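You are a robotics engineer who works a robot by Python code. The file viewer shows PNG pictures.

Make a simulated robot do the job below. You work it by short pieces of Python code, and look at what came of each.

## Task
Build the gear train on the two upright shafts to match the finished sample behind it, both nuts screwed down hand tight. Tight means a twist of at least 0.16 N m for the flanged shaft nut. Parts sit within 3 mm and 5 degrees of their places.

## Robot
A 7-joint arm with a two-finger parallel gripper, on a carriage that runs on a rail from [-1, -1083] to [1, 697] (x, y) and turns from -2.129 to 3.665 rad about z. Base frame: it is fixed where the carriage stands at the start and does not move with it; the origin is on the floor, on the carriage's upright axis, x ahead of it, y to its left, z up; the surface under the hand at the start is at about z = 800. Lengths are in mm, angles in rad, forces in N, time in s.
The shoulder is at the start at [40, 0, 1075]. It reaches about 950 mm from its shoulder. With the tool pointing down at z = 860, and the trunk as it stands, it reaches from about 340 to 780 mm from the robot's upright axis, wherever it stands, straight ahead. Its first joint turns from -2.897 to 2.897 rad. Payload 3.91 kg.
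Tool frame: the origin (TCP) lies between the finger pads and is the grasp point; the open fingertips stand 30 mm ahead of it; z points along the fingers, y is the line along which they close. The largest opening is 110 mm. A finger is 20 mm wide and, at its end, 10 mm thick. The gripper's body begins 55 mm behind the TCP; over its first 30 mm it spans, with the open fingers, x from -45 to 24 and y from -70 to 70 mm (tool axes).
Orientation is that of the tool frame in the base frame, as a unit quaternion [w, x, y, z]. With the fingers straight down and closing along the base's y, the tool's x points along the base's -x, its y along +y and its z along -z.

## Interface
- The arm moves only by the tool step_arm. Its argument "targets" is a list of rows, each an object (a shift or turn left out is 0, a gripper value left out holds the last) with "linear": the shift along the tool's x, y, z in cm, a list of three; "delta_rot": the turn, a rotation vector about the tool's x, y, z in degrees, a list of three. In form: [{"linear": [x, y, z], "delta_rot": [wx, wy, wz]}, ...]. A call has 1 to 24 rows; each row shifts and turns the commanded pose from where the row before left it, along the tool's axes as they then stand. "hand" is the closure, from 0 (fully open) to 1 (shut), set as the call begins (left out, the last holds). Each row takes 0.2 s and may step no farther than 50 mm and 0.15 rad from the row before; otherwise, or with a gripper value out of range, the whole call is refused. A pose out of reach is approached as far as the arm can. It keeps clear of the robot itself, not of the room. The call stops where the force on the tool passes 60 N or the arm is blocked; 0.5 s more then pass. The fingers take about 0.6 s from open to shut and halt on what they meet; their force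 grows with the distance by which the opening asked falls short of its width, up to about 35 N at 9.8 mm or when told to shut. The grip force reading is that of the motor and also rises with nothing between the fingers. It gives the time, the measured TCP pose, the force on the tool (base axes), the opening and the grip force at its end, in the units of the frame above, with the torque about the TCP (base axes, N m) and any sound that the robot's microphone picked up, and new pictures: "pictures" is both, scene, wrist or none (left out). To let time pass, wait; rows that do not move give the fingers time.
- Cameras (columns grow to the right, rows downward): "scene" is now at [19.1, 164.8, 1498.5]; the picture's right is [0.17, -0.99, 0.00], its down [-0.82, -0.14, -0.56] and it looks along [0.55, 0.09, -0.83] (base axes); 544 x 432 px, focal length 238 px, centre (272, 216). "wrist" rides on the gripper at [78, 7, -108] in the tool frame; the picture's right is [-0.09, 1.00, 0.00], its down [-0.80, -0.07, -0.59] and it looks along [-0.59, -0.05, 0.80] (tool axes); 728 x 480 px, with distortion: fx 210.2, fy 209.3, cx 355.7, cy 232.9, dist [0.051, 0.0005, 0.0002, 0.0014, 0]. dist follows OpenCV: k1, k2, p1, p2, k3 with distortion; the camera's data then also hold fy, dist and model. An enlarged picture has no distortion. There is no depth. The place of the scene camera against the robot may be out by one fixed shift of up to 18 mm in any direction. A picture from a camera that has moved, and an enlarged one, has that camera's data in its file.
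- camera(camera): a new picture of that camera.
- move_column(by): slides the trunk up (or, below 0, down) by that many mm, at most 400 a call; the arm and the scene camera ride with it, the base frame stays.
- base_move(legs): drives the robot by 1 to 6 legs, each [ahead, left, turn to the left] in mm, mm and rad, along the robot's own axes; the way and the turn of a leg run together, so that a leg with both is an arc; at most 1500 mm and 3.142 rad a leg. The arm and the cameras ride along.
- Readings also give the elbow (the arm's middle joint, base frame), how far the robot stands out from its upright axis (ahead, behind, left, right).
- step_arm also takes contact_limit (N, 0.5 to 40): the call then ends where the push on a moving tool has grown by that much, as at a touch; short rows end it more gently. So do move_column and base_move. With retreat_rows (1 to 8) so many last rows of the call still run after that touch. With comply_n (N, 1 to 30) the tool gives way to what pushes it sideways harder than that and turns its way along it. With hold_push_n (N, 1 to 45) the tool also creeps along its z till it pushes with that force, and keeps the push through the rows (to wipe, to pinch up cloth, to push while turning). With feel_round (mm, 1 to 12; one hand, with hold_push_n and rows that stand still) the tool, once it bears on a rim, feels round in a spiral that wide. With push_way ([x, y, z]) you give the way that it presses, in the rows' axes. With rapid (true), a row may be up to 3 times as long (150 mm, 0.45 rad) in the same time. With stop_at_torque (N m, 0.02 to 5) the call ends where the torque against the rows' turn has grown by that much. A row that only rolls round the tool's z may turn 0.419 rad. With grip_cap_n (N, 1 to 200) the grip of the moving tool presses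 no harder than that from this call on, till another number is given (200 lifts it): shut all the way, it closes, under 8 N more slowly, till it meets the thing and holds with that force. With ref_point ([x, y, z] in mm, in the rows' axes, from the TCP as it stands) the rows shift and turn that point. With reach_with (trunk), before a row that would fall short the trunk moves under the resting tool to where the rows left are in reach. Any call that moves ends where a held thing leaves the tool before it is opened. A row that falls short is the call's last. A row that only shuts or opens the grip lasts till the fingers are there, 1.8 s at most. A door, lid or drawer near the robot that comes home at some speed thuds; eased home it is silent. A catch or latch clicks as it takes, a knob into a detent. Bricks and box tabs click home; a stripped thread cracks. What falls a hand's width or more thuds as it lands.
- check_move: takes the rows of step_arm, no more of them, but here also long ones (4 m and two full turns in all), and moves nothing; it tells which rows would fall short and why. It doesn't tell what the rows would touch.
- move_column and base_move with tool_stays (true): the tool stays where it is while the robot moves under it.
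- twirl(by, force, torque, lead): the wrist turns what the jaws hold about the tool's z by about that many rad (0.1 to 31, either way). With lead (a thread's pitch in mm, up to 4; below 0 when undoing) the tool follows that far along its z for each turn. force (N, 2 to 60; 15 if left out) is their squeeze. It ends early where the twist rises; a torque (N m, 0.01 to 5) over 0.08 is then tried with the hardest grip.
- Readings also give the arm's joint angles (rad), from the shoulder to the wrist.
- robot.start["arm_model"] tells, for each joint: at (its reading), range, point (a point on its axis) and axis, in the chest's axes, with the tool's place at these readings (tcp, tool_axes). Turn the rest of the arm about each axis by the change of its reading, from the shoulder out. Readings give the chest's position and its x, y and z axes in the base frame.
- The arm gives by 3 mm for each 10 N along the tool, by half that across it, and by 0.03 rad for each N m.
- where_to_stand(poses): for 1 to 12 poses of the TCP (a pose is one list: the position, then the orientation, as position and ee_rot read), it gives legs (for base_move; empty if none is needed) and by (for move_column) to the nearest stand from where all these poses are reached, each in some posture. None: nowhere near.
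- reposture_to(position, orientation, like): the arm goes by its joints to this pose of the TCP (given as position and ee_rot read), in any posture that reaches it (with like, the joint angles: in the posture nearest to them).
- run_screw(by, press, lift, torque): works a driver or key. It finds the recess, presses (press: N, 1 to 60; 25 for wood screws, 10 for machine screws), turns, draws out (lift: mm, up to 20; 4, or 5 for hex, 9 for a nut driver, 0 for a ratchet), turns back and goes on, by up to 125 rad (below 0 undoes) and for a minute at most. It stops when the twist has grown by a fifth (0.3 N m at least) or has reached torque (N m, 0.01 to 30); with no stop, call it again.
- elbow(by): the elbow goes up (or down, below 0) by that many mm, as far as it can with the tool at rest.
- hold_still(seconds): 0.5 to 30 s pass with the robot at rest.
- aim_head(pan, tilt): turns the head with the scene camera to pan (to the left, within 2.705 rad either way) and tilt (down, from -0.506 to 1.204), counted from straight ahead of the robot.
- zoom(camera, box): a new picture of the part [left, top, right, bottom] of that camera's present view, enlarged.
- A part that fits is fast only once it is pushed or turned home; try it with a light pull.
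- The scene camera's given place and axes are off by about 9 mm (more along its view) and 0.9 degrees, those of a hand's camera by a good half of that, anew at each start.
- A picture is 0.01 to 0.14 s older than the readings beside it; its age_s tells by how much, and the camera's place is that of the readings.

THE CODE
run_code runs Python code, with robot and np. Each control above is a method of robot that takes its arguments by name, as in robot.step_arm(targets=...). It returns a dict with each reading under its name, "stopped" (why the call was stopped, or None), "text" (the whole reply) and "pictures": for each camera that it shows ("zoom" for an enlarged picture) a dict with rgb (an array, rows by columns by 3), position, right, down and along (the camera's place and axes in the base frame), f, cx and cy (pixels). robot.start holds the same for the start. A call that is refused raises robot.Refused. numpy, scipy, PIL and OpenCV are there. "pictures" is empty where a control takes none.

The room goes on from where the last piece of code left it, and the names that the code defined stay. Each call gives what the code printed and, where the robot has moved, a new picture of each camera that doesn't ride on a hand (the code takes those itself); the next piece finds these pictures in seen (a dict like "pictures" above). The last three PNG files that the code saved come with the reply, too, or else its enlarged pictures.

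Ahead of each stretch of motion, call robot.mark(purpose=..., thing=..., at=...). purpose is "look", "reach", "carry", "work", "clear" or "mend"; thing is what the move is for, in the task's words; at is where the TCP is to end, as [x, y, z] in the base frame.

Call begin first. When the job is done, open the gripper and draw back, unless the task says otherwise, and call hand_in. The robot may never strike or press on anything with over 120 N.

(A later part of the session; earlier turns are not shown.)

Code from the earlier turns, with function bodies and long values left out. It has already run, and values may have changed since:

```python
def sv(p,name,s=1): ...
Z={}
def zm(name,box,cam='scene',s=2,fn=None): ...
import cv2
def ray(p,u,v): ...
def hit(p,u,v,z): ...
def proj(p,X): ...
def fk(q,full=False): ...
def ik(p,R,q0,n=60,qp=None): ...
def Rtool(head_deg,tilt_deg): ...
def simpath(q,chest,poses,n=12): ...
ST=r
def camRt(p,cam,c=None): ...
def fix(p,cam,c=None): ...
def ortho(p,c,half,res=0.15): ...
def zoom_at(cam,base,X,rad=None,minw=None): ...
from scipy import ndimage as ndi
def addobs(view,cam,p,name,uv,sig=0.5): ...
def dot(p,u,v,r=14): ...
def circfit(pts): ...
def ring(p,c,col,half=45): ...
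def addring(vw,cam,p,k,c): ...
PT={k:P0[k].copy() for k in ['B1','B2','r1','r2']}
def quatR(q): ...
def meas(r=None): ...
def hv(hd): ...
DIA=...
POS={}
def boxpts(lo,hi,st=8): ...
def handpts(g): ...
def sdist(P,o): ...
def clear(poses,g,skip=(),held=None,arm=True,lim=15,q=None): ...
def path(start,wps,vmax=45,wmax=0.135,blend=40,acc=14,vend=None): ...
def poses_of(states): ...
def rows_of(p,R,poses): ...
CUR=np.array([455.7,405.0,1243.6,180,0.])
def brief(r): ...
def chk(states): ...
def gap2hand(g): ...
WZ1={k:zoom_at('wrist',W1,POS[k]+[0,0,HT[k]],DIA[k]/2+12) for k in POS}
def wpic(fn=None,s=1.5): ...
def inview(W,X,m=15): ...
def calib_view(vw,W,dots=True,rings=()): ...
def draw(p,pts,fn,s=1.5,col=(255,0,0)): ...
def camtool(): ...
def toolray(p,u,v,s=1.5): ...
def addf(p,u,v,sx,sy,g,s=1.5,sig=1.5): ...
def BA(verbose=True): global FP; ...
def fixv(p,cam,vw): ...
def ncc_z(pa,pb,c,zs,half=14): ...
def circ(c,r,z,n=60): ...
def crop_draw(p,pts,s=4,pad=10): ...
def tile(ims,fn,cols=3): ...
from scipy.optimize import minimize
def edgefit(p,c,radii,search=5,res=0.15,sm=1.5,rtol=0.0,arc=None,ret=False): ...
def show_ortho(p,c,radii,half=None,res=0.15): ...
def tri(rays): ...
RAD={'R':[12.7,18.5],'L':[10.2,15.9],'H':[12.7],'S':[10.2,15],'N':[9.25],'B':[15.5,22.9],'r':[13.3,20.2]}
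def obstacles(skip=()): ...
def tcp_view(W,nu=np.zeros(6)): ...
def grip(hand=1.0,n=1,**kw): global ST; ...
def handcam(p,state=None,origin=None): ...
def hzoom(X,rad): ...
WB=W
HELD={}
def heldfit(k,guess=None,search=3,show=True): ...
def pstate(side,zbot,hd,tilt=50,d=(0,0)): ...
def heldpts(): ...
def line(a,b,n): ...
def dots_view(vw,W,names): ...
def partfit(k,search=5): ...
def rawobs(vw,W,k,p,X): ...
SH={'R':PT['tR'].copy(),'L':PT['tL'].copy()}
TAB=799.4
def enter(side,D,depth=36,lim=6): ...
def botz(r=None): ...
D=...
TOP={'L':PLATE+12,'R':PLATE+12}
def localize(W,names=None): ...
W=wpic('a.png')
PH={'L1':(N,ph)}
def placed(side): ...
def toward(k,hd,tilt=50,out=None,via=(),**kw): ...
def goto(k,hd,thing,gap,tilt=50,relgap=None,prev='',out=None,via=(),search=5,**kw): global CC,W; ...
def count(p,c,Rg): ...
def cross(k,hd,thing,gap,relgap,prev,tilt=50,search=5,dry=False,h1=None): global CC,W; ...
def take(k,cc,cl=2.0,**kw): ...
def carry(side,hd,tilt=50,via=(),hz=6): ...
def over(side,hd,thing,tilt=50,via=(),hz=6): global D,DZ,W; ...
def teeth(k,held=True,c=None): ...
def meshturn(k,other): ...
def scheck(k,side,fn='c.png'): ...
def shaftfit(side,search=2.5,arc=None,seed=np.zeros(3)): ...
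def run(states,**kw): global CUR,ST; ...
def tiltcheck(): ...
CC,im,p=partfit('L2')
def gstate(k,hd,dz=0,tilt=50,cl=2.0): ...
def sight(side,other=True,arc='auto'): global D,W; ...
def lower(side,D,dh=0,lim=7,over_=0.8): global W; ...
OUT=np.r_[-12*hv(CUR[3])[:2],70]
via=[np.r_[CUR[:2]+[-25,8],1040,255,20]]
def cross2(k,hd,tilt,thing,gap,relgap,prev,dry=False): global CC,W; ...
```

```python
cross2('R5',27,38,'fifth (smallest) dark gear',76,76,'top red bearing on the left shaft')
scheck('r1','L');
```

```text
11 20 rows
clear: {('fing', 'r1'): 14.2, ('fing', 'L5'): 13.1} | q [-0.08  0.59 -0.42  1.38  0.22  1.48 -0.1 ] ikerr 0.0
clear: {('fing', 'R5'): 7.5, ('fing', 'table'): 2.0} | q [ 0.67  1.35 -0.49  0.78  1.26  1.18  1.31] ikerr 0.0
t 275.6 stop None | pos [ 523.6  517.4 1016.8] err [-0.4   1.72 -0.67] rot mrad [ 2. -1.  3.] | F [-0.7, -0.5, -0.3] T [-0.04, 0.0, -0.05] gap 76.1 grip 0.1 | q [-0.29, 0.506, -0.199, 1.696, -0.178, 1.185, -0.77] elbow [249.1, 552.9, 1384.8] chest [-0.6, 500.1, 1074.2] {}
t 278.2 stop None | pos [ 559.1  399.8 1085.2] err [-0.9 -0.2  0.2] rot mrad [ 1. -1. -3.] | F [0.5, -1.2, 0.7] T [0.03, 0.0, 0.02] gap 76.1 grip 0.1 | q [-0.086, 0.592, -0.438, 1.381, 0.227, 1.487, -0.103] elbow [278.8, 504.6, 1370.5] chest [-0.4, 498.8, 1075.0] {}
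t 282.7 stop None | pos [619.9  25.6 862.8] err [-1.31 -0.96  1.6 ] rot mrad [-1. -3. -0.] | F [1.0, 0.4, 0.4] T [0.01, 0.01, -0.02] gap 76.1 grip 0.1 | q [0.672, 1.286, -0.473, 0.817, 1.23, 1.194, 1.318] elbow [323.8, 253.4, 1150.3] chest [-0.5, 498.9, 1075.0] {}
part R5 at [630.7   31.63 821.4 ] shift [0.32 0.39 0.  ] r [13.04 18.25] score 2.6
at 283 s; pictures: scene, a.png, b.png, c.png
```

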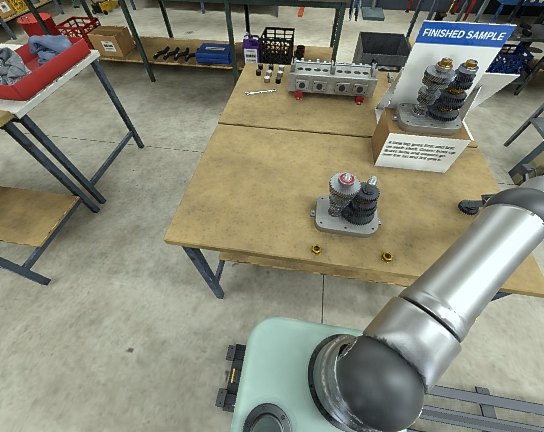

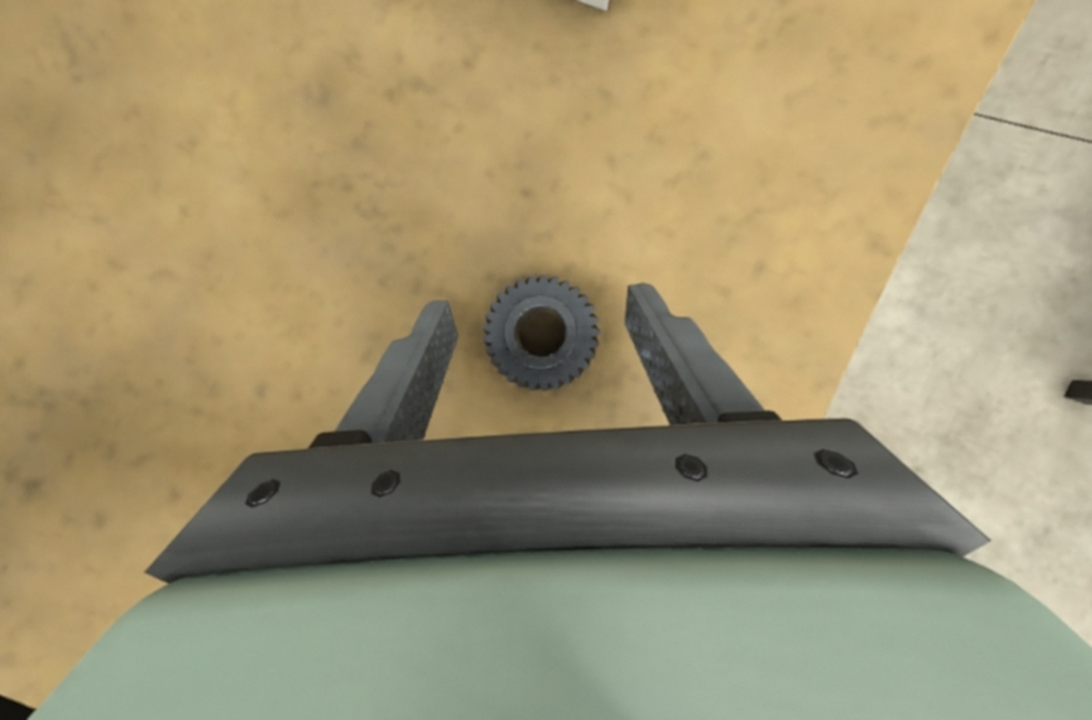

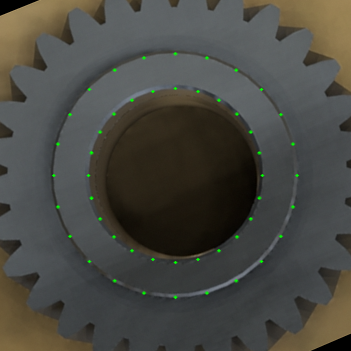

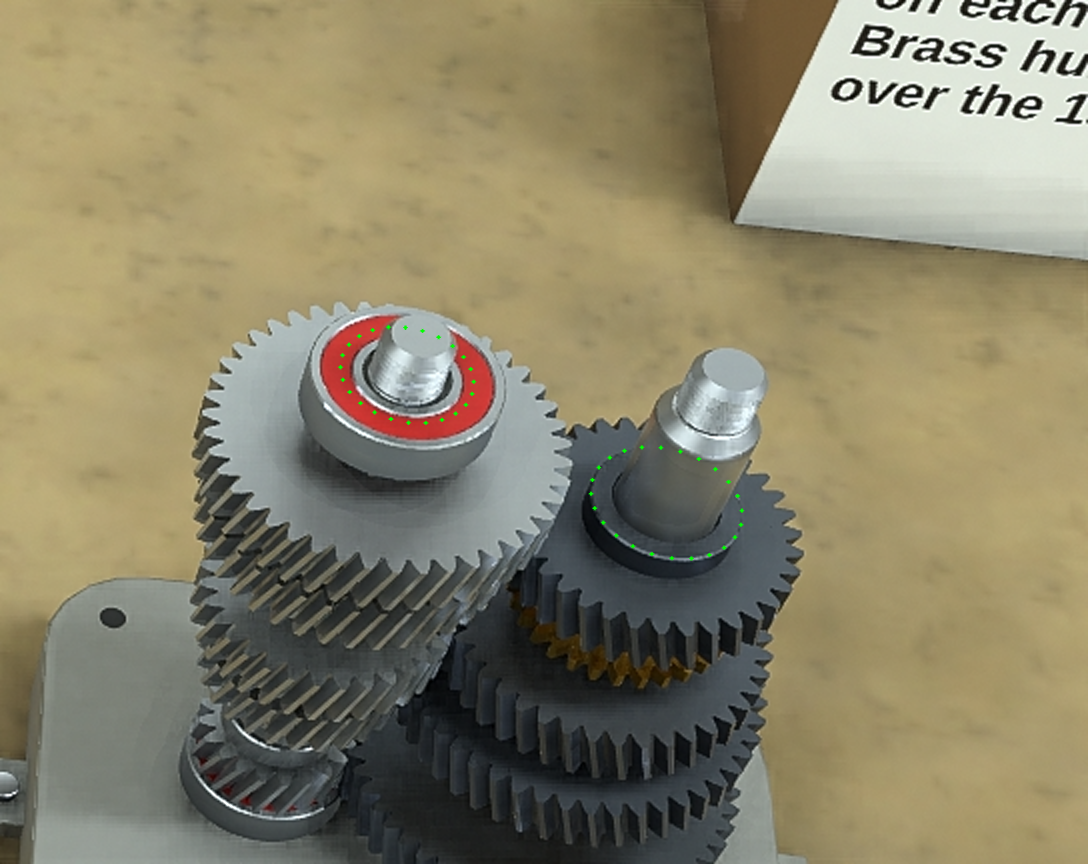

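```python
im0=take('R5',CC,cl=1.5)
assert 50<ST['finger_gap']<62
over('R',88,'fifth dark gear onto the right shaft',tilt=38,hz=7)
dh=meshturn('R5','L5')
```

```text
clear: {('fing', 'R5'): 7.5, ('fing', 'table'): 1.5} | q [ 0.68  1.34 -0.46  0.79  1.24  1.17  1.31] ikerr 0.0
t 283.9 stop None | pos [620.7  26.7 830.7] err [-0.83 -0.25  0.  ] rot mrad [-2. -2. -0.] | F [-0.1, -0.5, 0.3] T [-0.04, -0.03, 0.0] gap 76.1 grip 0.0 | q [0.668, 1.351, -0.497, 0.785, 1.279, 1.182, 1.297] elbow [325.2, 252.8, 1124.2] chest [0.4, 499.2, 1077.6] {}
t 284.9 stop None | pos [620.7  26.6 830.8] err [-0.83 -0.35  0.1 ] rot mrad [-2. -2. -0.] | F [-0.1, 0.0, -0.4] T [0.03, 0.05, -0.01] gap 55.8 grip 35.3 | q [0.668, 1.351, -0.496, 0.785, 1.279, 1.18, 1.295] elbow [325.2, 252.8, 1124.2] chest [0.4, 499.3, 1077.6] {}
held R5 rel [ 9.92  4.67 -9.35] shift [ 0.74 -0.01  0.  ] r [12.86 18.18] score 2.8
clear: {('fing', 'table'): 12.2, ('held', 'table'): 10.7, ('held', 'shR'): 10.5} | q [ 0.05  0.51 -0.44  1.76  0.82  1.37  0.76] ikerr 0.0
17 rows
t 288.7 stop None | pos [ 519.3  430.5 1046.5] err [-0.74  1.16 -0.57] rot mrad [-3. -3. -0.] | F [0.5, -0.2, -2.6] T [-0.05, 0.01, -0.03] gap 55.8 grip 35.0 | q [0.072, 0.497, -0.415, 1.758, 0.806, 1.36, 0.777] elbow [248.7, 469.2, 1391.9] chest [1.0, 499.5, 1073.7] {}
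held R5 rel [ 0.17 10.98 -9.35] shift [-0.55  0.04  0.  ] r [12.98 18.2 ] score 2.3
view 4.9
shaft L off [-0.53  1.4   0.  ] score 3.37
shaft R off [-0.45  0.7   0.  ] score 2.55
tool off by two tops [ 0.45 -0.57 -1.52] resid 0.04
teeth R5 28 phase 2.59
mesh turn -2.88
at 289 s; pictures: scene, a.png, b.png
```

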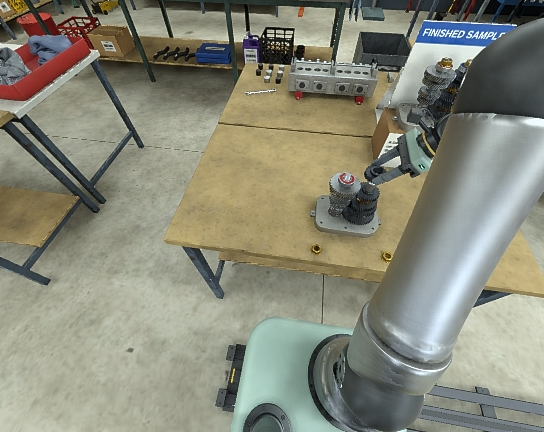

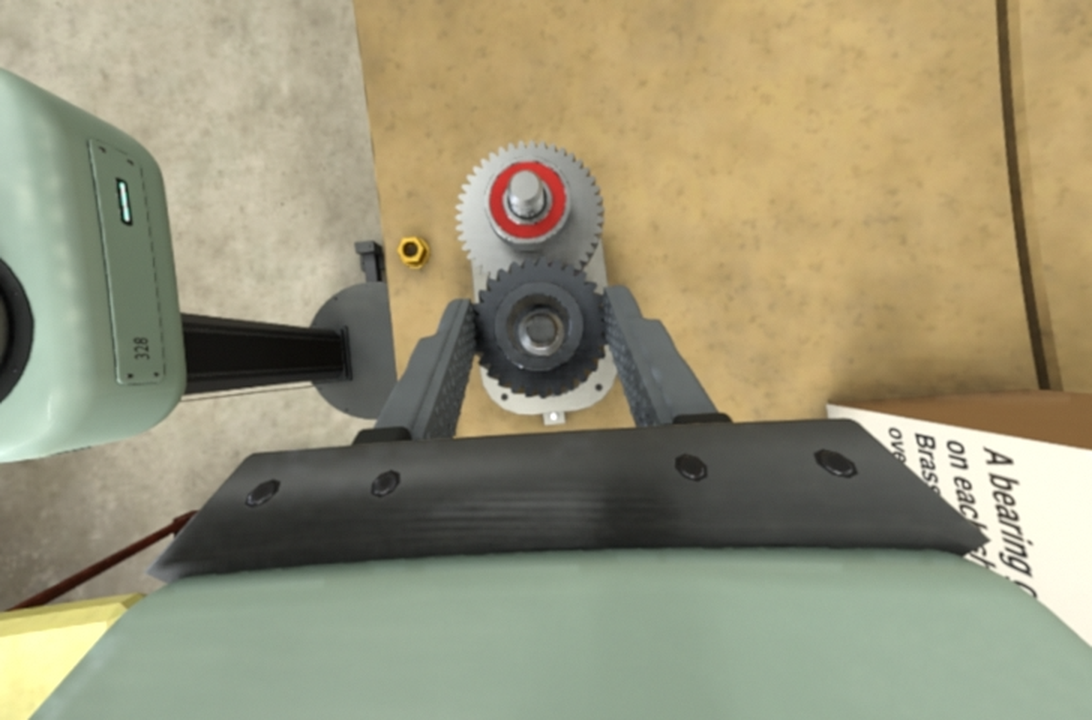

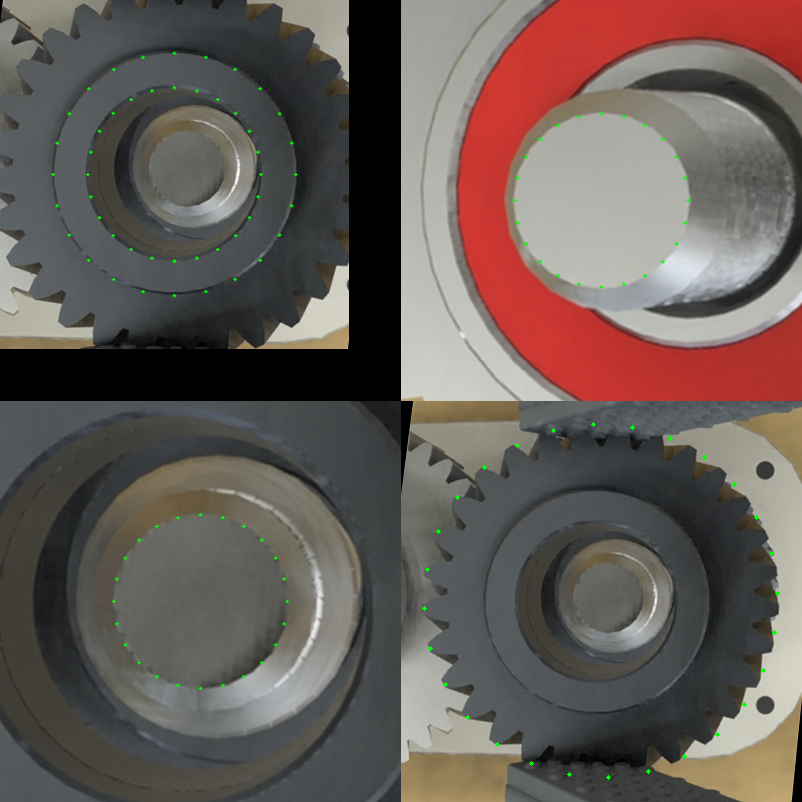

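```python
k='R5'; X=CUR[:3]+Rtool(*CUR[3:])@HELD['c']; p=handcam(hzoom(X,33))
q=dict(p); q['rgb']=np.clip((p['rgb'].astype(float)-30)*2.5,0,255).astype(np.uint8)
cc,rs,sc=edgefit(q,X,[18.3],search=1.5,res=0.1,sm=2,rtol=0.4); print(cc-X,rs,sc)
c=cc-[0,0,8]; a=np.linspace(0,2*np.pi,1440,endpoint=False); rr=np.arange(24,33,0.06)
P=np.stack([c[0]+rr[:,None]*np.cos(a),c[1]+rr[:,None]*np.sin(a),np.full((len(rr),len(a)),c[2])],-1)
uv=proj(q,P.reshape(-1,3)).reshape(len(rr),len(a),2).astype(np.float32); pol=np.ascontiguousarray(cv2.remap(q['rgb'],uv[...,0],uv[...,1],cv2.INTER_LINEAR)[::-1])
for t in (PH[k][1]+np.arange(28)*360/28)%360: cv2.line(pol,(int(t*4),0),(int(t*4),25),(0,255,0),1)
tile([pol[:,:720],pol[:,720:]],'a.png',1); tile([show_ortho(q,cc,rs,34,0.1)],'b.png')
```

```text
[ 0.32 -0.17  0.  ] [18.08] 4.186074757544698
at 289 s; pictures: a.png, b.png
```

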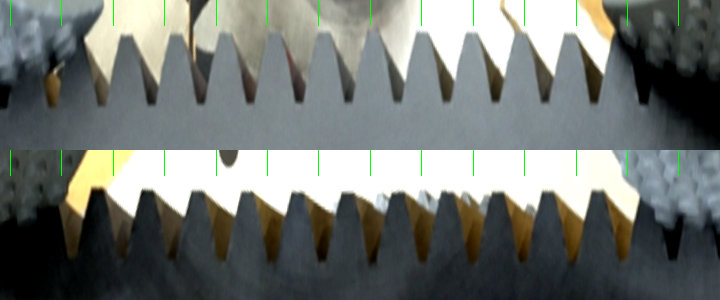

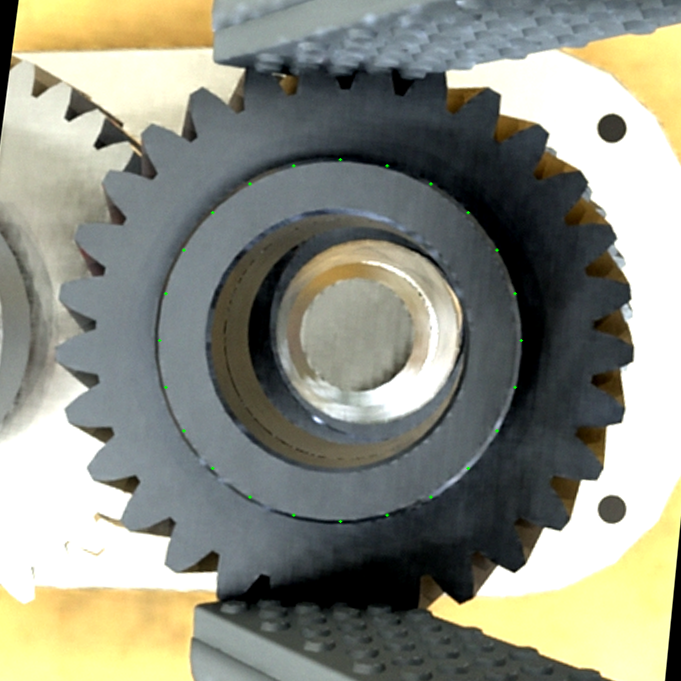

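```python
PH['R5']=(29,93.3); HELD['c']=Rtool(*CUR[3:]).T@(cc-CUR[:3])
dh=meshturn('R5','L5')
r=lower('R',D,dh=dh,lim=8,over_=0.3)
assert abs(botz()-TOP['R'])<2.5
placed('R')
POS['B2'][:2]=PT['B2'][:2]
OUT=np.r_[-40*hv(CUR[3])[:2],45]
for hd,tl in [(70,22),(55,25),(85,15)]:
    s=toward('B2',hd,tl,out=OUT); ss=np.vstack([s,line(s[-1],gstate('B2',hd,0,tl),3)]); print(hd,tl,len(s)); clear(poses_of(ss),70,lim=15); chk(ss)
```

```text
mesh turn -3.59
clear: {('fing', 'R4'): 1.3} | q [ 0.09  0.56 -0.4   1.83  0.88  1.25  0.71] ikerr 0.0
t 291.8 stop None | pos [519.5 429.8 992.9] err [ 0.27 -0.31  0.59] rot mrad [-2. -4.  0.] | F [-0.3, -0.1, 2.1] T [0.13, 0.01, -0.01] gap 55.8 grip 34.7 | q [0.091, 0.562, -0.394, 1.827, 0.881, 1.246, 0.716] elbow [271.7, 464.3, 1378.8] chest [0.8, 499.5, 1073.8] {}
bottom by reading 961.5 seat 961.3
70 22 14
clear: {('fing', 'R5'): 4.0, ('fing', 'R4'): 9.6, ('fing', 'B2'): 9.0, ('fing', 'table'): 2.0} | q [ 0.85  1.55 -0.52  0.2   0.85  1.63  0.95] ikerr 0.004
every row is in reach
55 25 14
clear: {('fing', 'R5'): 4.0, ('fing', 'R4'): 9.6, ('fing', 'B2'): 9.0, ('fing', 'table'): 2.0} | q [ 0.78  1.4  -0.54  0.6   0.96  1.46  1.  ] ikerr 0.0
every row is in reach
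85 15 14
clear: {('fing', 'R5'): 4.0, ('fing', 'R4'): 9.6, ('fing', 'B2'): 9.0, ('fing', 'table'): 2.0} | q [ 0.8   1.53 -0.53  0.25  0.71  1.6   0.72] ikerr 0.0
every row is in reach
at 292 s; pictures: scene, a.png
```

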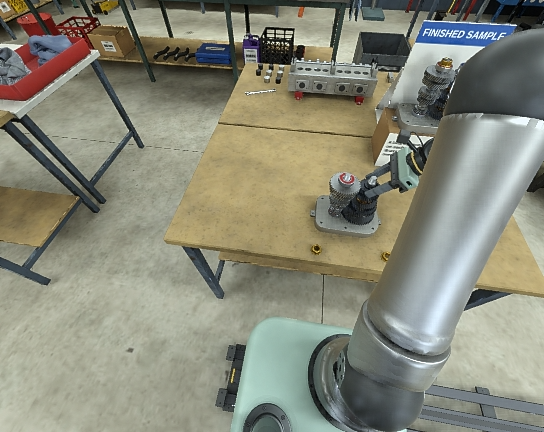

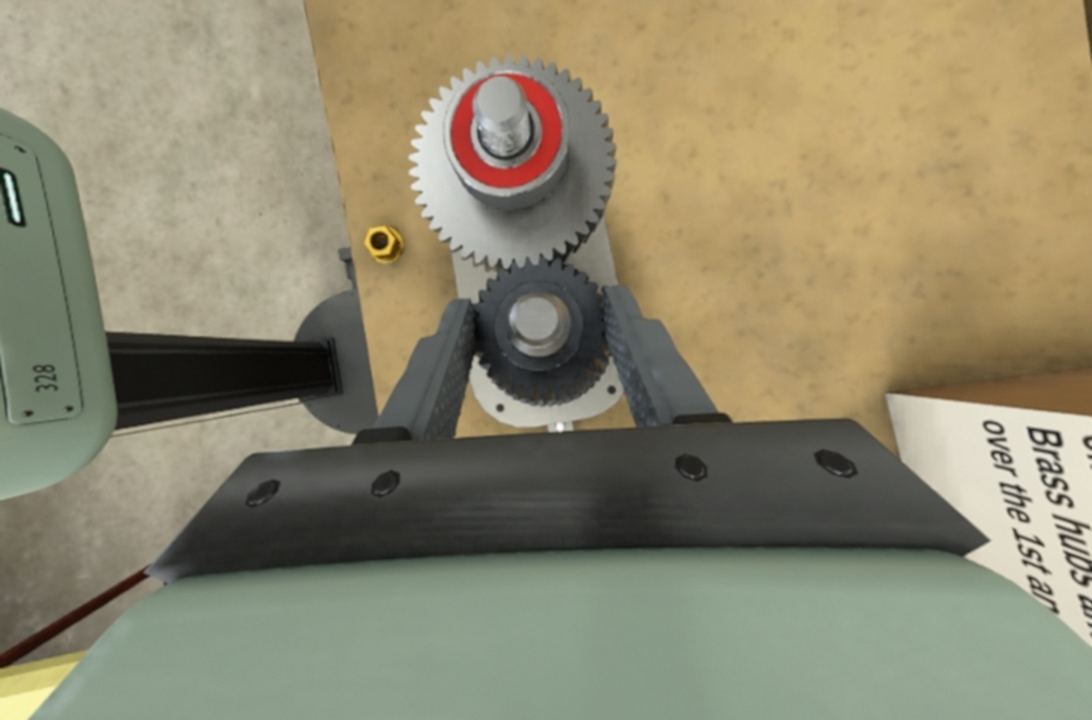

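```python
goto('B2',42,'top blue bearing for the right shaft',70,tilt=28,prev='fifth dark gear on the right shaft',out=OUT)
```

```text
clear: {('fing', 'R5'): 4.0, ('fing', 'R4'): 9.6, ('fing', 'B2'): 9.0, ('fing', 'table'): 2.0} | q [ 0.75  1.32 -0.55  0.81  1.07  1.34  1.07] ikerr 0.0
14 rows
t 293.1 stop None | pos [519.5 429.7 992.8] err [ 0.27 -0.41  0.49] rot mrad [-0. -3.  1.] | F [-0.5, -0.5, -0.6] T [-0.04, -0.03, -0.01] gap 70.0 grip 0.0 | q [0.091, 0.562, -0.394, 1.827, 0.881, 1.246, 0.714] elbow [271.3, 463.9, 1374.9] chest [1.0, 499.5, 1073.7] {}
t 296.3 stop None | pos [521.9 -13.  863.6] err [-1.77 -0.9   1.02] rot mrad [-2.  5.  1.] | F [-0.4, -0.8, -0.2] T [0.01, -0.01, -0.03] gap 70.0 grip 0.0 | q [0.752, 1.267, -0.532, 0.815, 1.019, 1.36, 1.098] elbow [299.4, 230.2, 1156.2] chest [1.0, 499.4, 1073.3] {}
part B2 at [529.5   -6.22 811.4 ] shift [0.61 1.17 0.  ] r [15.46 23.01] score 4.6
at 296 s; pictures: scene, a.png, b.png
```

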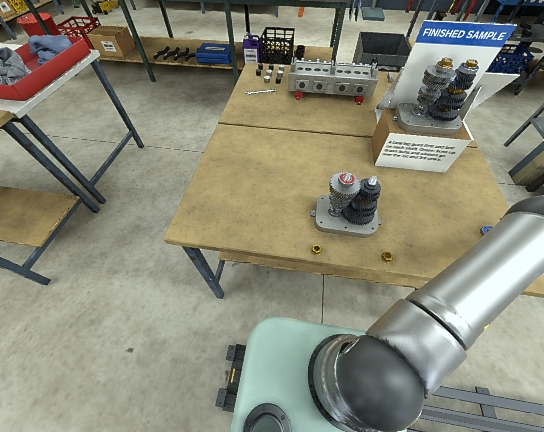

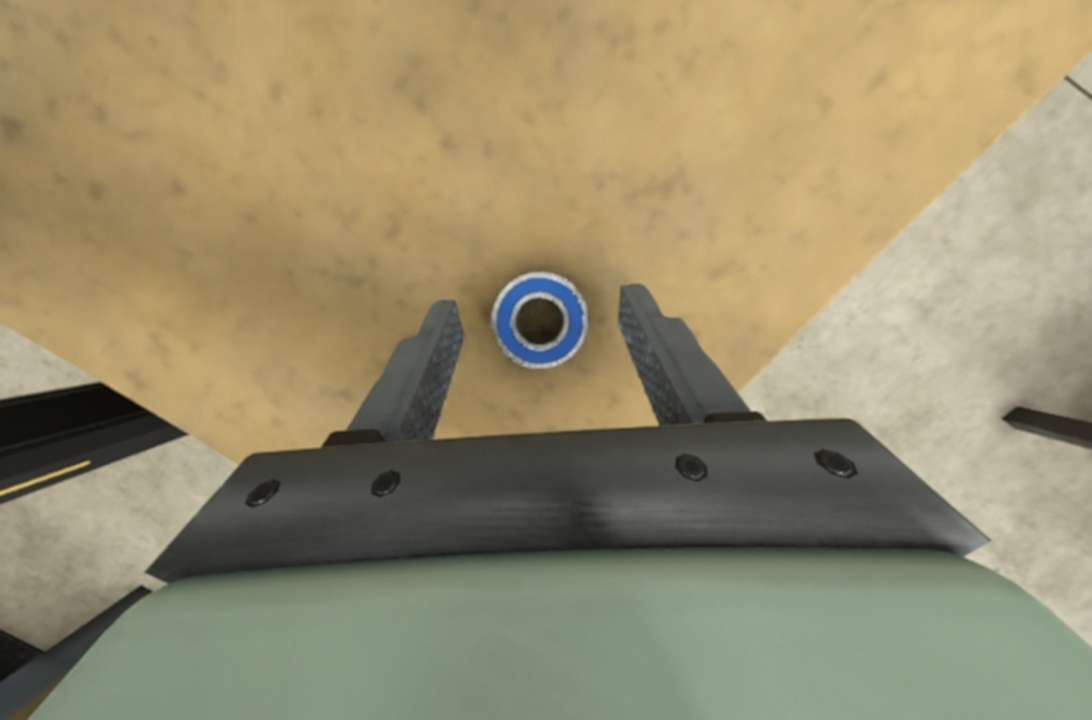

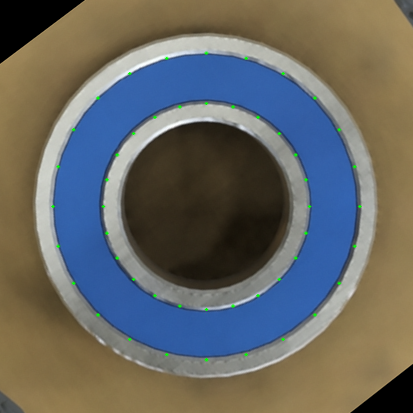

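```python
S=robot.camera(camera='scene')['pictures']['scene']
NZ={k:fix(zoom_at('scene',S,POS[k]+[0,0,14],25),'scene') for k in ('N1','N2')}
ims=[]
for k in ('N1','N2'):
    for p in (NZ[k],fixv(WZ1[k],'wrist','w1')):
        cc,rs,sc=edgefit(p,POS[k]+[0,0,14],[9.25],search=3,rtol=0.5,sm=2.5); print(k,cc,rs); ims.append(show_ortho(p,cc,[9.25,13.5,15.6],22,0.1))
    POS[k][:2]=cc[:2]
tile(ims,'c.png',2)
im0=take('B2',CC,cl=1.6)
assert 48<ST['finger_gap']<54
over('R',100,'top blue bearing onto the right shaft',tilt=28)
```

```text
N1 [378.59 564.86 813.4 ] [9.26]
N1 [379.47 564.36 813.4 ] [9.3]
N2 [386.29 343.1  813.4 ] [9.24]
N2 [387.28 342.74 813.4 ] [9.33]
clear: {('fing', 'table'): 1.6} | q [ 0.76  1.31 -0.52  0.81  1.04  1.32  1.08] ikerr 0.0
t 297.8 stop None | pos [524.9 -12.2 833. ] err [ 0.62 -1.27  0.82] rot mrad [-2.  5.  3.] | F [-0.2, 0.5, -0.1] T [0.02, -0.02, 0.02] gap 70.0 grip 0.1 | q [0.757, 1.312, -0.515, 0.805, 1.026, 1.323, 1.084] elbow [300.1, 229.5, 1138.2] chest [1.0, 499.5, 1073.3] {}
t 298.7 stop None | pos [524.8 -12.5 833. ] err [ 0.52 -1.57  0.82] rot mrad [-2.  5.  3.] | F [0.7, 0.0, 0.7] T [0.0, -0.05, -0.02] gap 50.9 grip 34.7 | q [0.757, 1.312, -0.515, 0.803, 1.026, 1.323, 1.084] elbow [301.8, 227.3, 1139.3] chest [1.0, 499.5, 1073.3] {}
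held B2 rel [  4.87   4.36 -21.19] shift [-0.35 -0.35  0.  ] r [15.59 23.03] score 4.5
clear: {('fing', 'table'): 12.1, ('held', 'table'): 10.0, ('held', 'shR'): 7.7} | q [-0.01  0.49 -0.43  1.7   0.62  1.34  0.74] ikerr 0.0
18 rows
t 302.7 stop None | pos [ 521.2  433.  1046.2] err [-0.68 -0.83 -1.72] rot mrad [-1. -0.  1.] | F [0.0, -0.1, -0.8] T [0.02, -0.02, -0.03] gap 50.9 grip 34.7 | q [-0.035, 0.499, -0.459, 1.702, 0.634, 1.34, 0.731] elbow [251.5, 489.1, 1390.4] chest [1.1, 499.4, 1073.2] {}
held B2 rel [ -1.2    6.56 -21.19] shift [-0.08  0.12  0.  ] r [15.72 23.01] score 3.8
view 4.8
shaft L off [-0.35  1.43  0.  ] score 2.69
shaft R off [-0.35  0.3   0.  ] score 3.36
tool off by two tops [ 0.31 -0.49 -2.41] resid 0.0
at 303 s; pictures: scene, c.png, a.png, b.png
```

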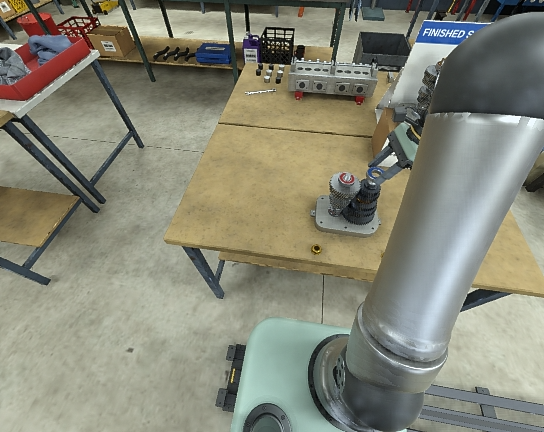

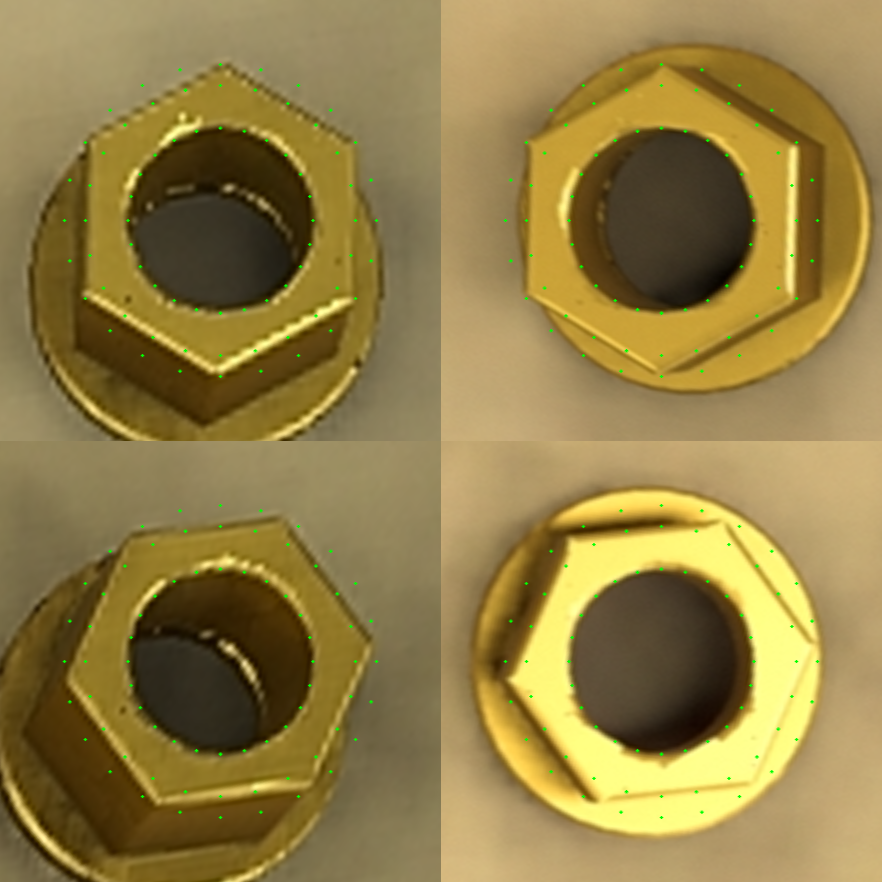

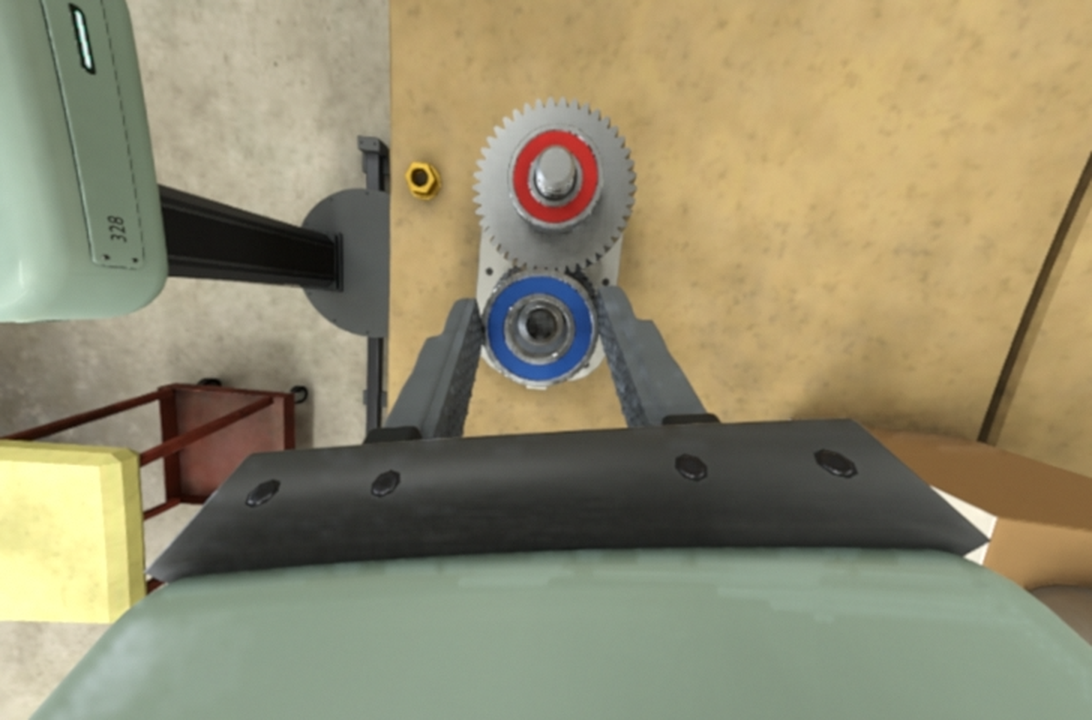

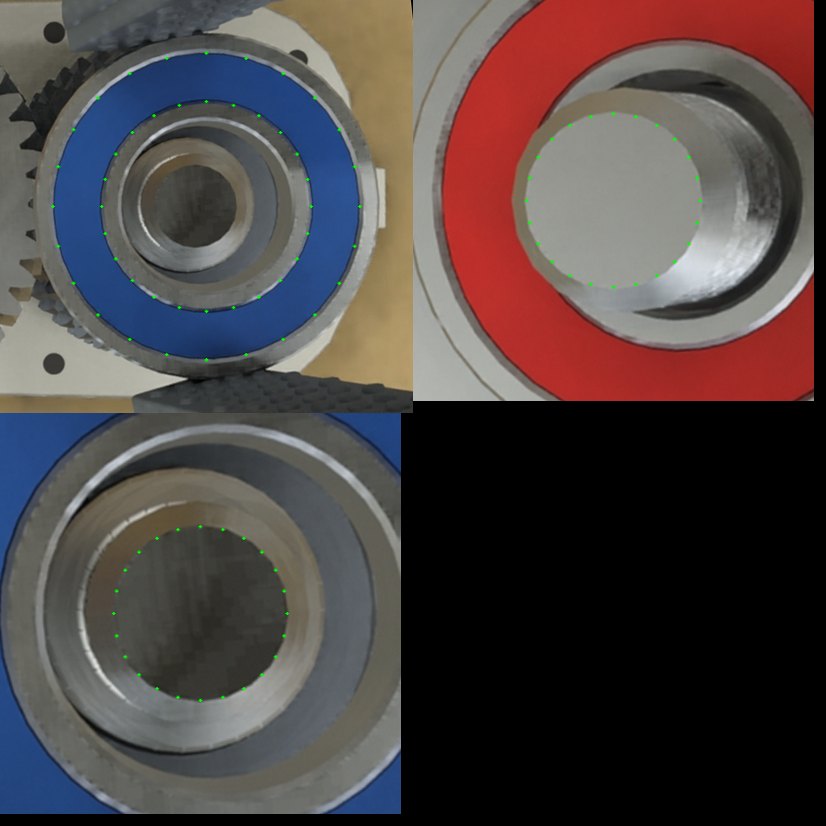

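```python
CUR[2]-=1.5
r=lower('R',D+[0,0.15],lim=7,over_=0.5)
assert abs(botz()-TOP['R'])<2.5
placed('R')
OUT=np.r_[-10*hv(CUR[3])[:2],45]
for hd in (97.3,157.3):
    s=toward('N2',hd,0,out=OUT,via=[[420,370,1030,(100+hd)/2,8]]); ss=np.vstack([s,line(s[-1],gstate('N2',hd,0,0,cl=4),3)]); print(hd,len(s)); clear(poses_of(ss),62,lim=25); chk(ss)
```

```text
clear: {('fing', 'R5'): 1.7} | q [-0.03  0.54 -0.45  1.73  0.66  1.29  0.69] ikerr 0.0
t 304.9 stop None | pos [ 520.8  434.3 1017.2] err [-0.83  0.15  1.25] rot mrad [-1. -0.  1.] | F [0.1, -0.2, -1.7] T [-0.03, 0.02, -0.02] gap 50.9 grip 35.0 | q [-0.024, 0.538, -0.445, 1.731, 0.656, 1.285, 0.691] elbow [265.3, 489.0, 1385.9] chest [1.0, 499.5, 1073.2] {}
bottom by reading 984.0 seat 983.3
97.3 10
clear: {('fing', 'R5'): 12.3, ('fing', 'B2'): 5.0, ('fing', 'shR'): 14.7, ('fing', 'plate'): 18.9, ('fing', 'N2'): 13.5, ('fing', 'table'): 4.0} | q [ 0.11  0.61 -0.36  2.27  0.61  0.36  0.45] ikerr 0.0
every row is in reach
157.3 14
clear: {('fing', 'R5'): 11.5, ('fing', 'B2'): 4.9, ('fing', 'shR'): 11.3, ('body', 'B2'): 23.6, ('body', 'R5'): 21.8, ('body', 'R4'): 18.2, ('fing', 'N2'): 13.5, ('fing', 'table'): 4.0} | q [ 0.22  0.59 -0.23  2.27  0.41  0.32 -0.4 ] ikerr 0.0
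every row is in reach
at 305 s; pictures: scene, a.png
```

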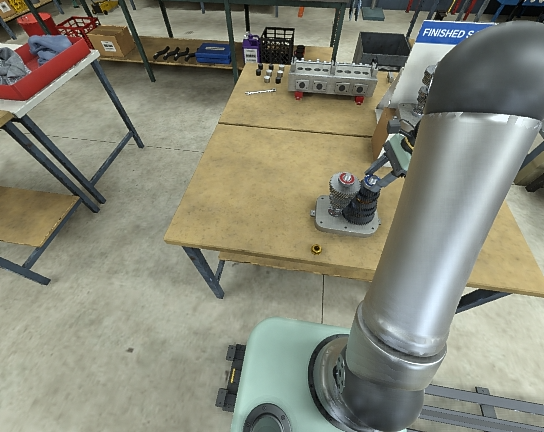

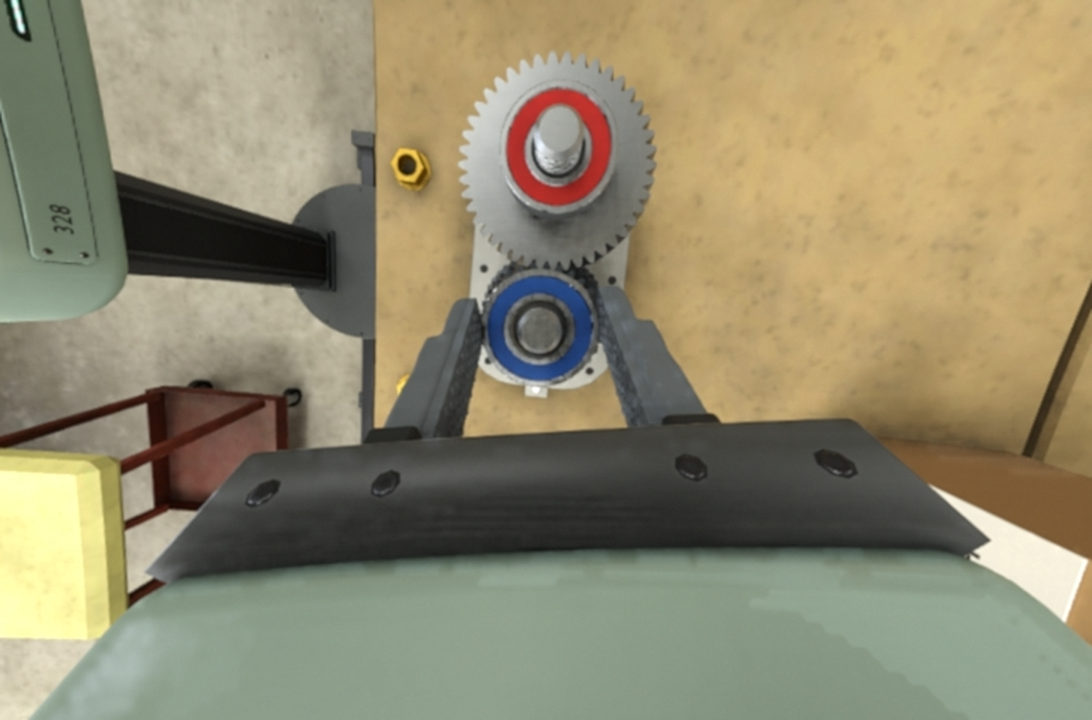

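```python
def unwrap(p,side,zs=(-16,1),rad=8.9):
    c=SH[side]; v=p['position']-c; a0=np.arctan2(v[1],v[0]); a=a0+np.linspace(-1.2,1.2,300); z=np.arange(zs[1],zs[0],-0.04)
    P=np.stack([c[0]+rad*np.cos(a)[None]+0*z[:,None],c[1]+rad*np.sin(a)[None]+0*z[:,None],c[2]+z[:,None]+0*a[None]],-1)
    uv=proj(p,P.reshape(-1,3)).reshape(len(z),len(a),2).astype(np.float32); im=cv2.remap(p['rgb'],uv[...,0],uv[...,1],cv2.INTER_CUBIC)
    g=im[100:370,110:190].astype(float).mean((1,2)); g=(g-ndi.gaussian_filter1d(g,30))*np.hanning(len(g)); ps=np.arange(0.8,4,0.02)
    A=[abs((g*np.exp(2j*np.pi*np.arange(len(g))*0.04/q)).sum()) for q in ps]; print('pitch',ps[np.argmax(A)].round(2)); return im
tile([unwrap(fixv(Z['w2top'],'wrist','w2'),'L'),unwrap(handcam(hzoom(SH['L']-[0,0,5],14)),'L')],'c.png')
RAD['N']=[9.3]
goto('N2',157.3,'flanged nut for the right shaft',46,tilt=0,relgap=64,prev='top blue bearing on the right shaft',out=OUT,via=[[415,365,1035,128,8]])
```

```text
pitch 1.48
pitch 1.48
clear: {('fing', 'B2'): 5.9, ('fing', 'table'): 2.0} | q [ 0.23  0.59 -0.23  2.27  0.41  0.32 -0.41] ikerr 0.0
14 rows
t 305.4 stop None | pos [ 520.9  434.3 1017.2] err [-0.73  0.15  1.25] rot mrad [-1. -0.  1.] | F [0.4, 0.6, -0.6] T [0.03, -0.02, 0.01] gap 63.9 grip 0.0 | q [-0.024, 0.538, -0.445, 1.731, 0.656, 1.285, 0.691] elbow [265.3, 489.0, 1385.9] chest [1.0, 499.5, 1073.2] {}
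t 306.7 stop None | pos [ 480.1  400.7 1051.9] err [-0.87 -0.4   1.1 ] rot mrad [-2.  1.  0.] | F [-0.7, 0.8, 0.2] T [0.03, -0.01, 0.01] gap 63.9 grip 0.0 | q [-0.044, 0.408, -0.482, 1.789, 0.449, 1.281, 0.583] elbow [218.8, 487.0, 1409.2] chest [1.2, 499.5, 1073.2] {}
t 309.1 stop None | pos [386.2 341.5 862.3] err [-1.08 -1.24  0.9 ] rot mrad [ 0.  2. -1.] | F [-0.4, -0.2, 0.0] T [-0.01, 0.03, -0.01] gap 45.8 grip 0.1 | q [0.195, 0.515, -0.26, 2.271, 0.333, 0.391, -0.335] elbow [252.7, 446.1, 1388.2] chest [1.1, 499.5, 1073.2] {}
part N2 at [386.46 344.49 813.4 ] shift [-0.83  1.75  0.  ] r [9.14] score 4.4
at 309 s; pictures: scene, c.png, a.png, b.png
```

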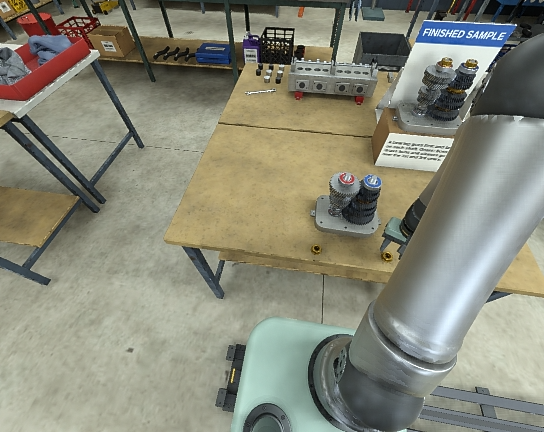

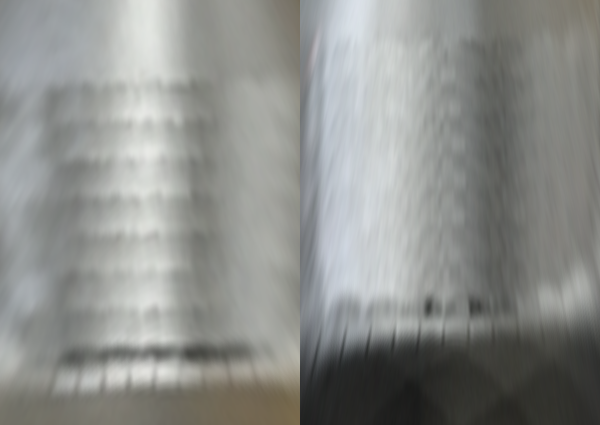

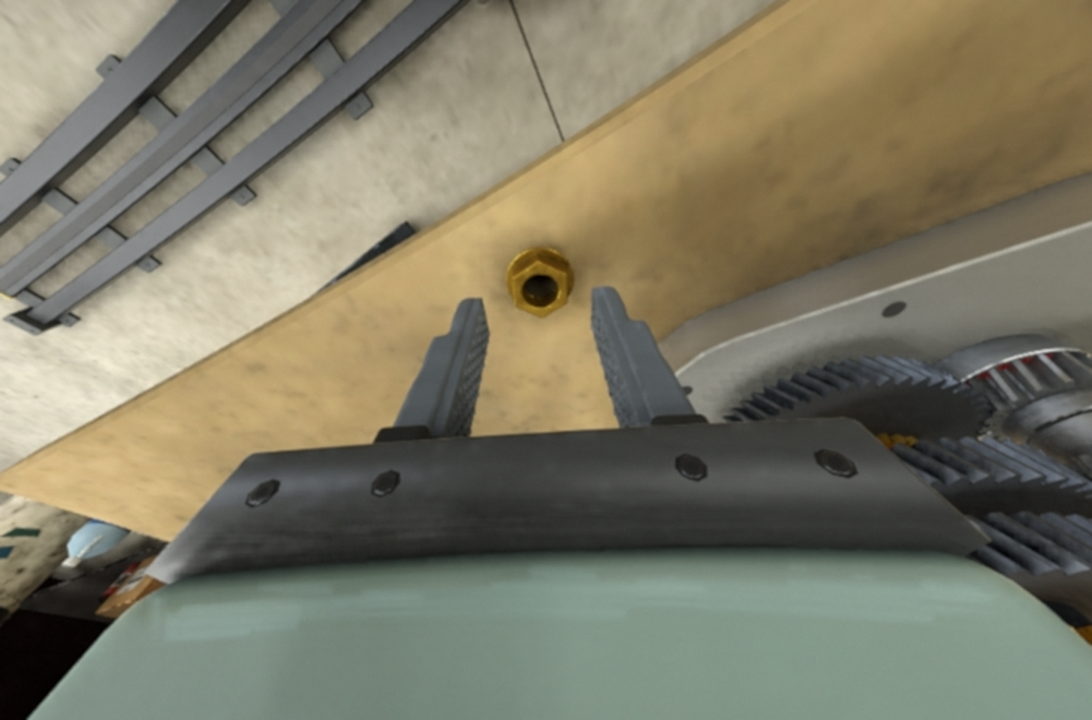

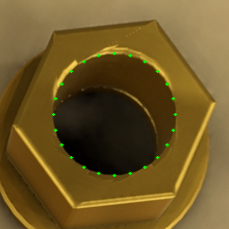

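```python
def hexfit(X,ang,search=1.5,p=None):
    """centre, flat-normal angle and width across flats of the nut's top face, taken at height X[2]"""
    p=p or handcam(hzoom(X,22)); res=0.06; im,_=ortho(p,X,21,res); im=im.astype(float); n=im.shape[0]//2
    G=[(ndi.gaussian_filter(im[...,i],2.5,order=(1,0)),ndi.gaussian_filter(im[...,i],2.5,order=(0,1))) for i in range(3)]
    t=np.linspace(-6,6,25); a=np.linspace(0,6.283,90)
    def sc(x):
        s=0
        for k in range(6):
            th=np.radians(x[2]+60*k); nx,ny=np.cos(th),np.sin(th); px=x[0]+x[3]*nx-t*ny; py=x[1]+x[3]*ny+t*nx
            e=sum((ndi.map_coordinates(gi,[n-px/res,n-py/res],order=1)*nx+ndi.map_coordinates(gj,[n-px/res,n-py/res],order=1)*ny)**2 for gi,gj in G)
            s+=(e**0.25).mean()
        return -s
    best=min(([dx,dy,ang+da,h] for dx in np.arange(-search,search+.01,.3) for dy in np.arange(-search,search+.01,.3) for da in (-2,0,2) for h in (13.2,13.5)),key=sc)
    r=minimize(sc,best,method='Nelder-Mead',options=dict(initial_simplex=np.vstack([best,np.array(best)+np.diag([.15,.15,1,.1])]),xatol=.01)); x=r.x
    c=X+[x[0],x[1],0]; out=show_ortho(p,c,[9.3],21,0.06); 
    for k in range(6):
        th=np.radians(x[2]+60*k)
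        for tt in (-7,-3.5,0,3.5,7):
            px,py=x[3]*np.cos(th)-tt*np.sin(th),x[3]*np.sin(th)+tt*np.cos(th); cv2.circle(out,(int(round(n-py/res)),int(round(n-px/res))),2,(255,0,0),-1)
    print('hex at',c,'shift',x[:2],'angle',round(x[2],1),'AF',round(2*x[3],2)); return c,x[2],2*x[3],out
c,ang,af,im=hexfit(CC,7.3,0.9); tile([im],'a.png')
pv,Rv=tcp_view(W); print('by camera reading',pv-CUR[:3])
```

```text
hex at [386.48 344.51 813.4 ] shift [0.03 0.01] angle 6.2 AF 26.78
by camera reading [ 0.83 -1.6   0.11]
at 309 s; pictures: a.png
```

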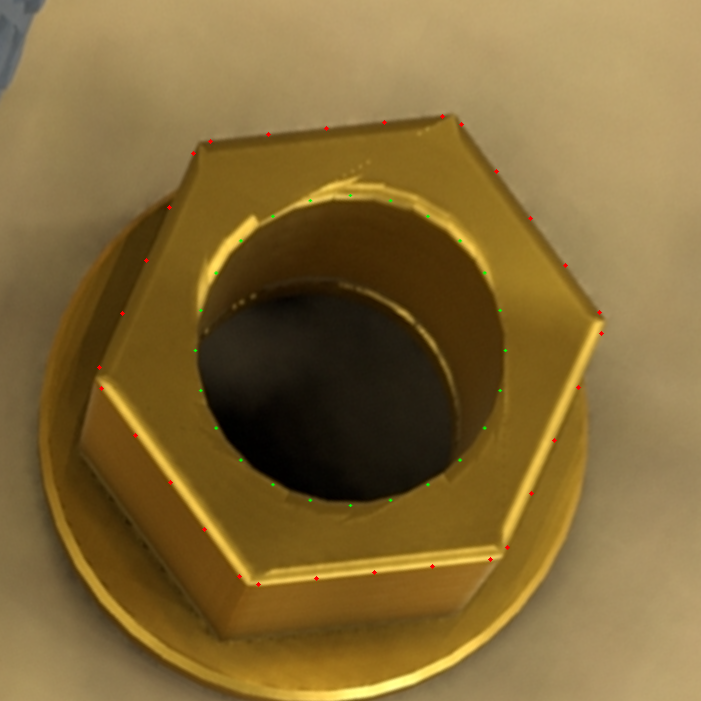

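```python
def takenut(k,c,hd):
    POS[k][:2]=c[:2]; gs=gstate(k,hd,0,0,cl=3.6)
    s=path(CUR,[np.r_[gs[:2],gs[2]+14,gs[3:]],gs],vmax=12,acc=7,vend=4,blend=6); clear(poses_of(s),ST['finger_gap'],lim=8)
    r=run(s)
    if r['stopped']: return
    r=grip()
    return nutfit(k,np.r_[POS[k][:2],TAB+13.4-0.5*(r['position'][2]-CUR[2])])
def nutfit(k,X):
    c,ang,af,im=hexfit(X,CUR[3]+90,1.2); o=handcam(WB)['position']
    c2=o+(c-o)*27.0/af; print('by size',c2-CUR[:3],'by height',c-CUR[:3])
    cm=(c+c2)/2+[0,0,0.6]; HELD.update(k=k,c=Rtool(*CUR[3:]).T@(cm-CUR[:3])); print('in tool',HELD['c']); return im
im=takenut('N2',c-0.5*hv(157),156.2); tile([im],'a.png'); W=wpic('b.png')
```

```text
clear: {('fing', 'N2'): 5.4, ('fing', 'table'): 3.6} | q [ 0.24  0.59 -0.21  2.27  0.38  0.31 -0.36] ikerr 0.0
t 310.3 stop None | pos [387.  342.5 833.6] err [ 0.06 -1.81  0.6 ] rot mrad [-1.  4.  3.] | F [0.5, -0.1, -0.4] T [-0.01, 0.0, 0.0] gap 45.8 grip 0.1 | q [0.232, 0.586, -0.213, 2.269, 0.372, 0.319, -0.353] elbow [275.4, 435.8, 1368.0] chest [1.1, 499.4, 1073.2] {}
t 310.9 stop None | pos [387.  342.4 833.7] err [ 0.06 -1.91  0.7 ] rot mrad [-1.  4.  3.] | F [0.6, 0.4, 0.5] T [-0.02, 0.01, -0.01] gap 26.3 grip 35.0 | q [0.234, 0.586, -0.213, 2.269, 0.372, 0.319, -0.353] elbow [275.4, 435.8, 1368.0] chest [1.0, 499.5, 1073.2] {}
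hex at [386.9  344.19 812.45] shift [-0.05 -0.12] angle 245.9 AF 26.99
by size [ -0.01  -0.13 -20.61] by height [ -0.05  -0.12 -20.55]
in tool [-0.02 -0.13 19.98]
at 311 s; pictures: scene, a.png, b.png
```

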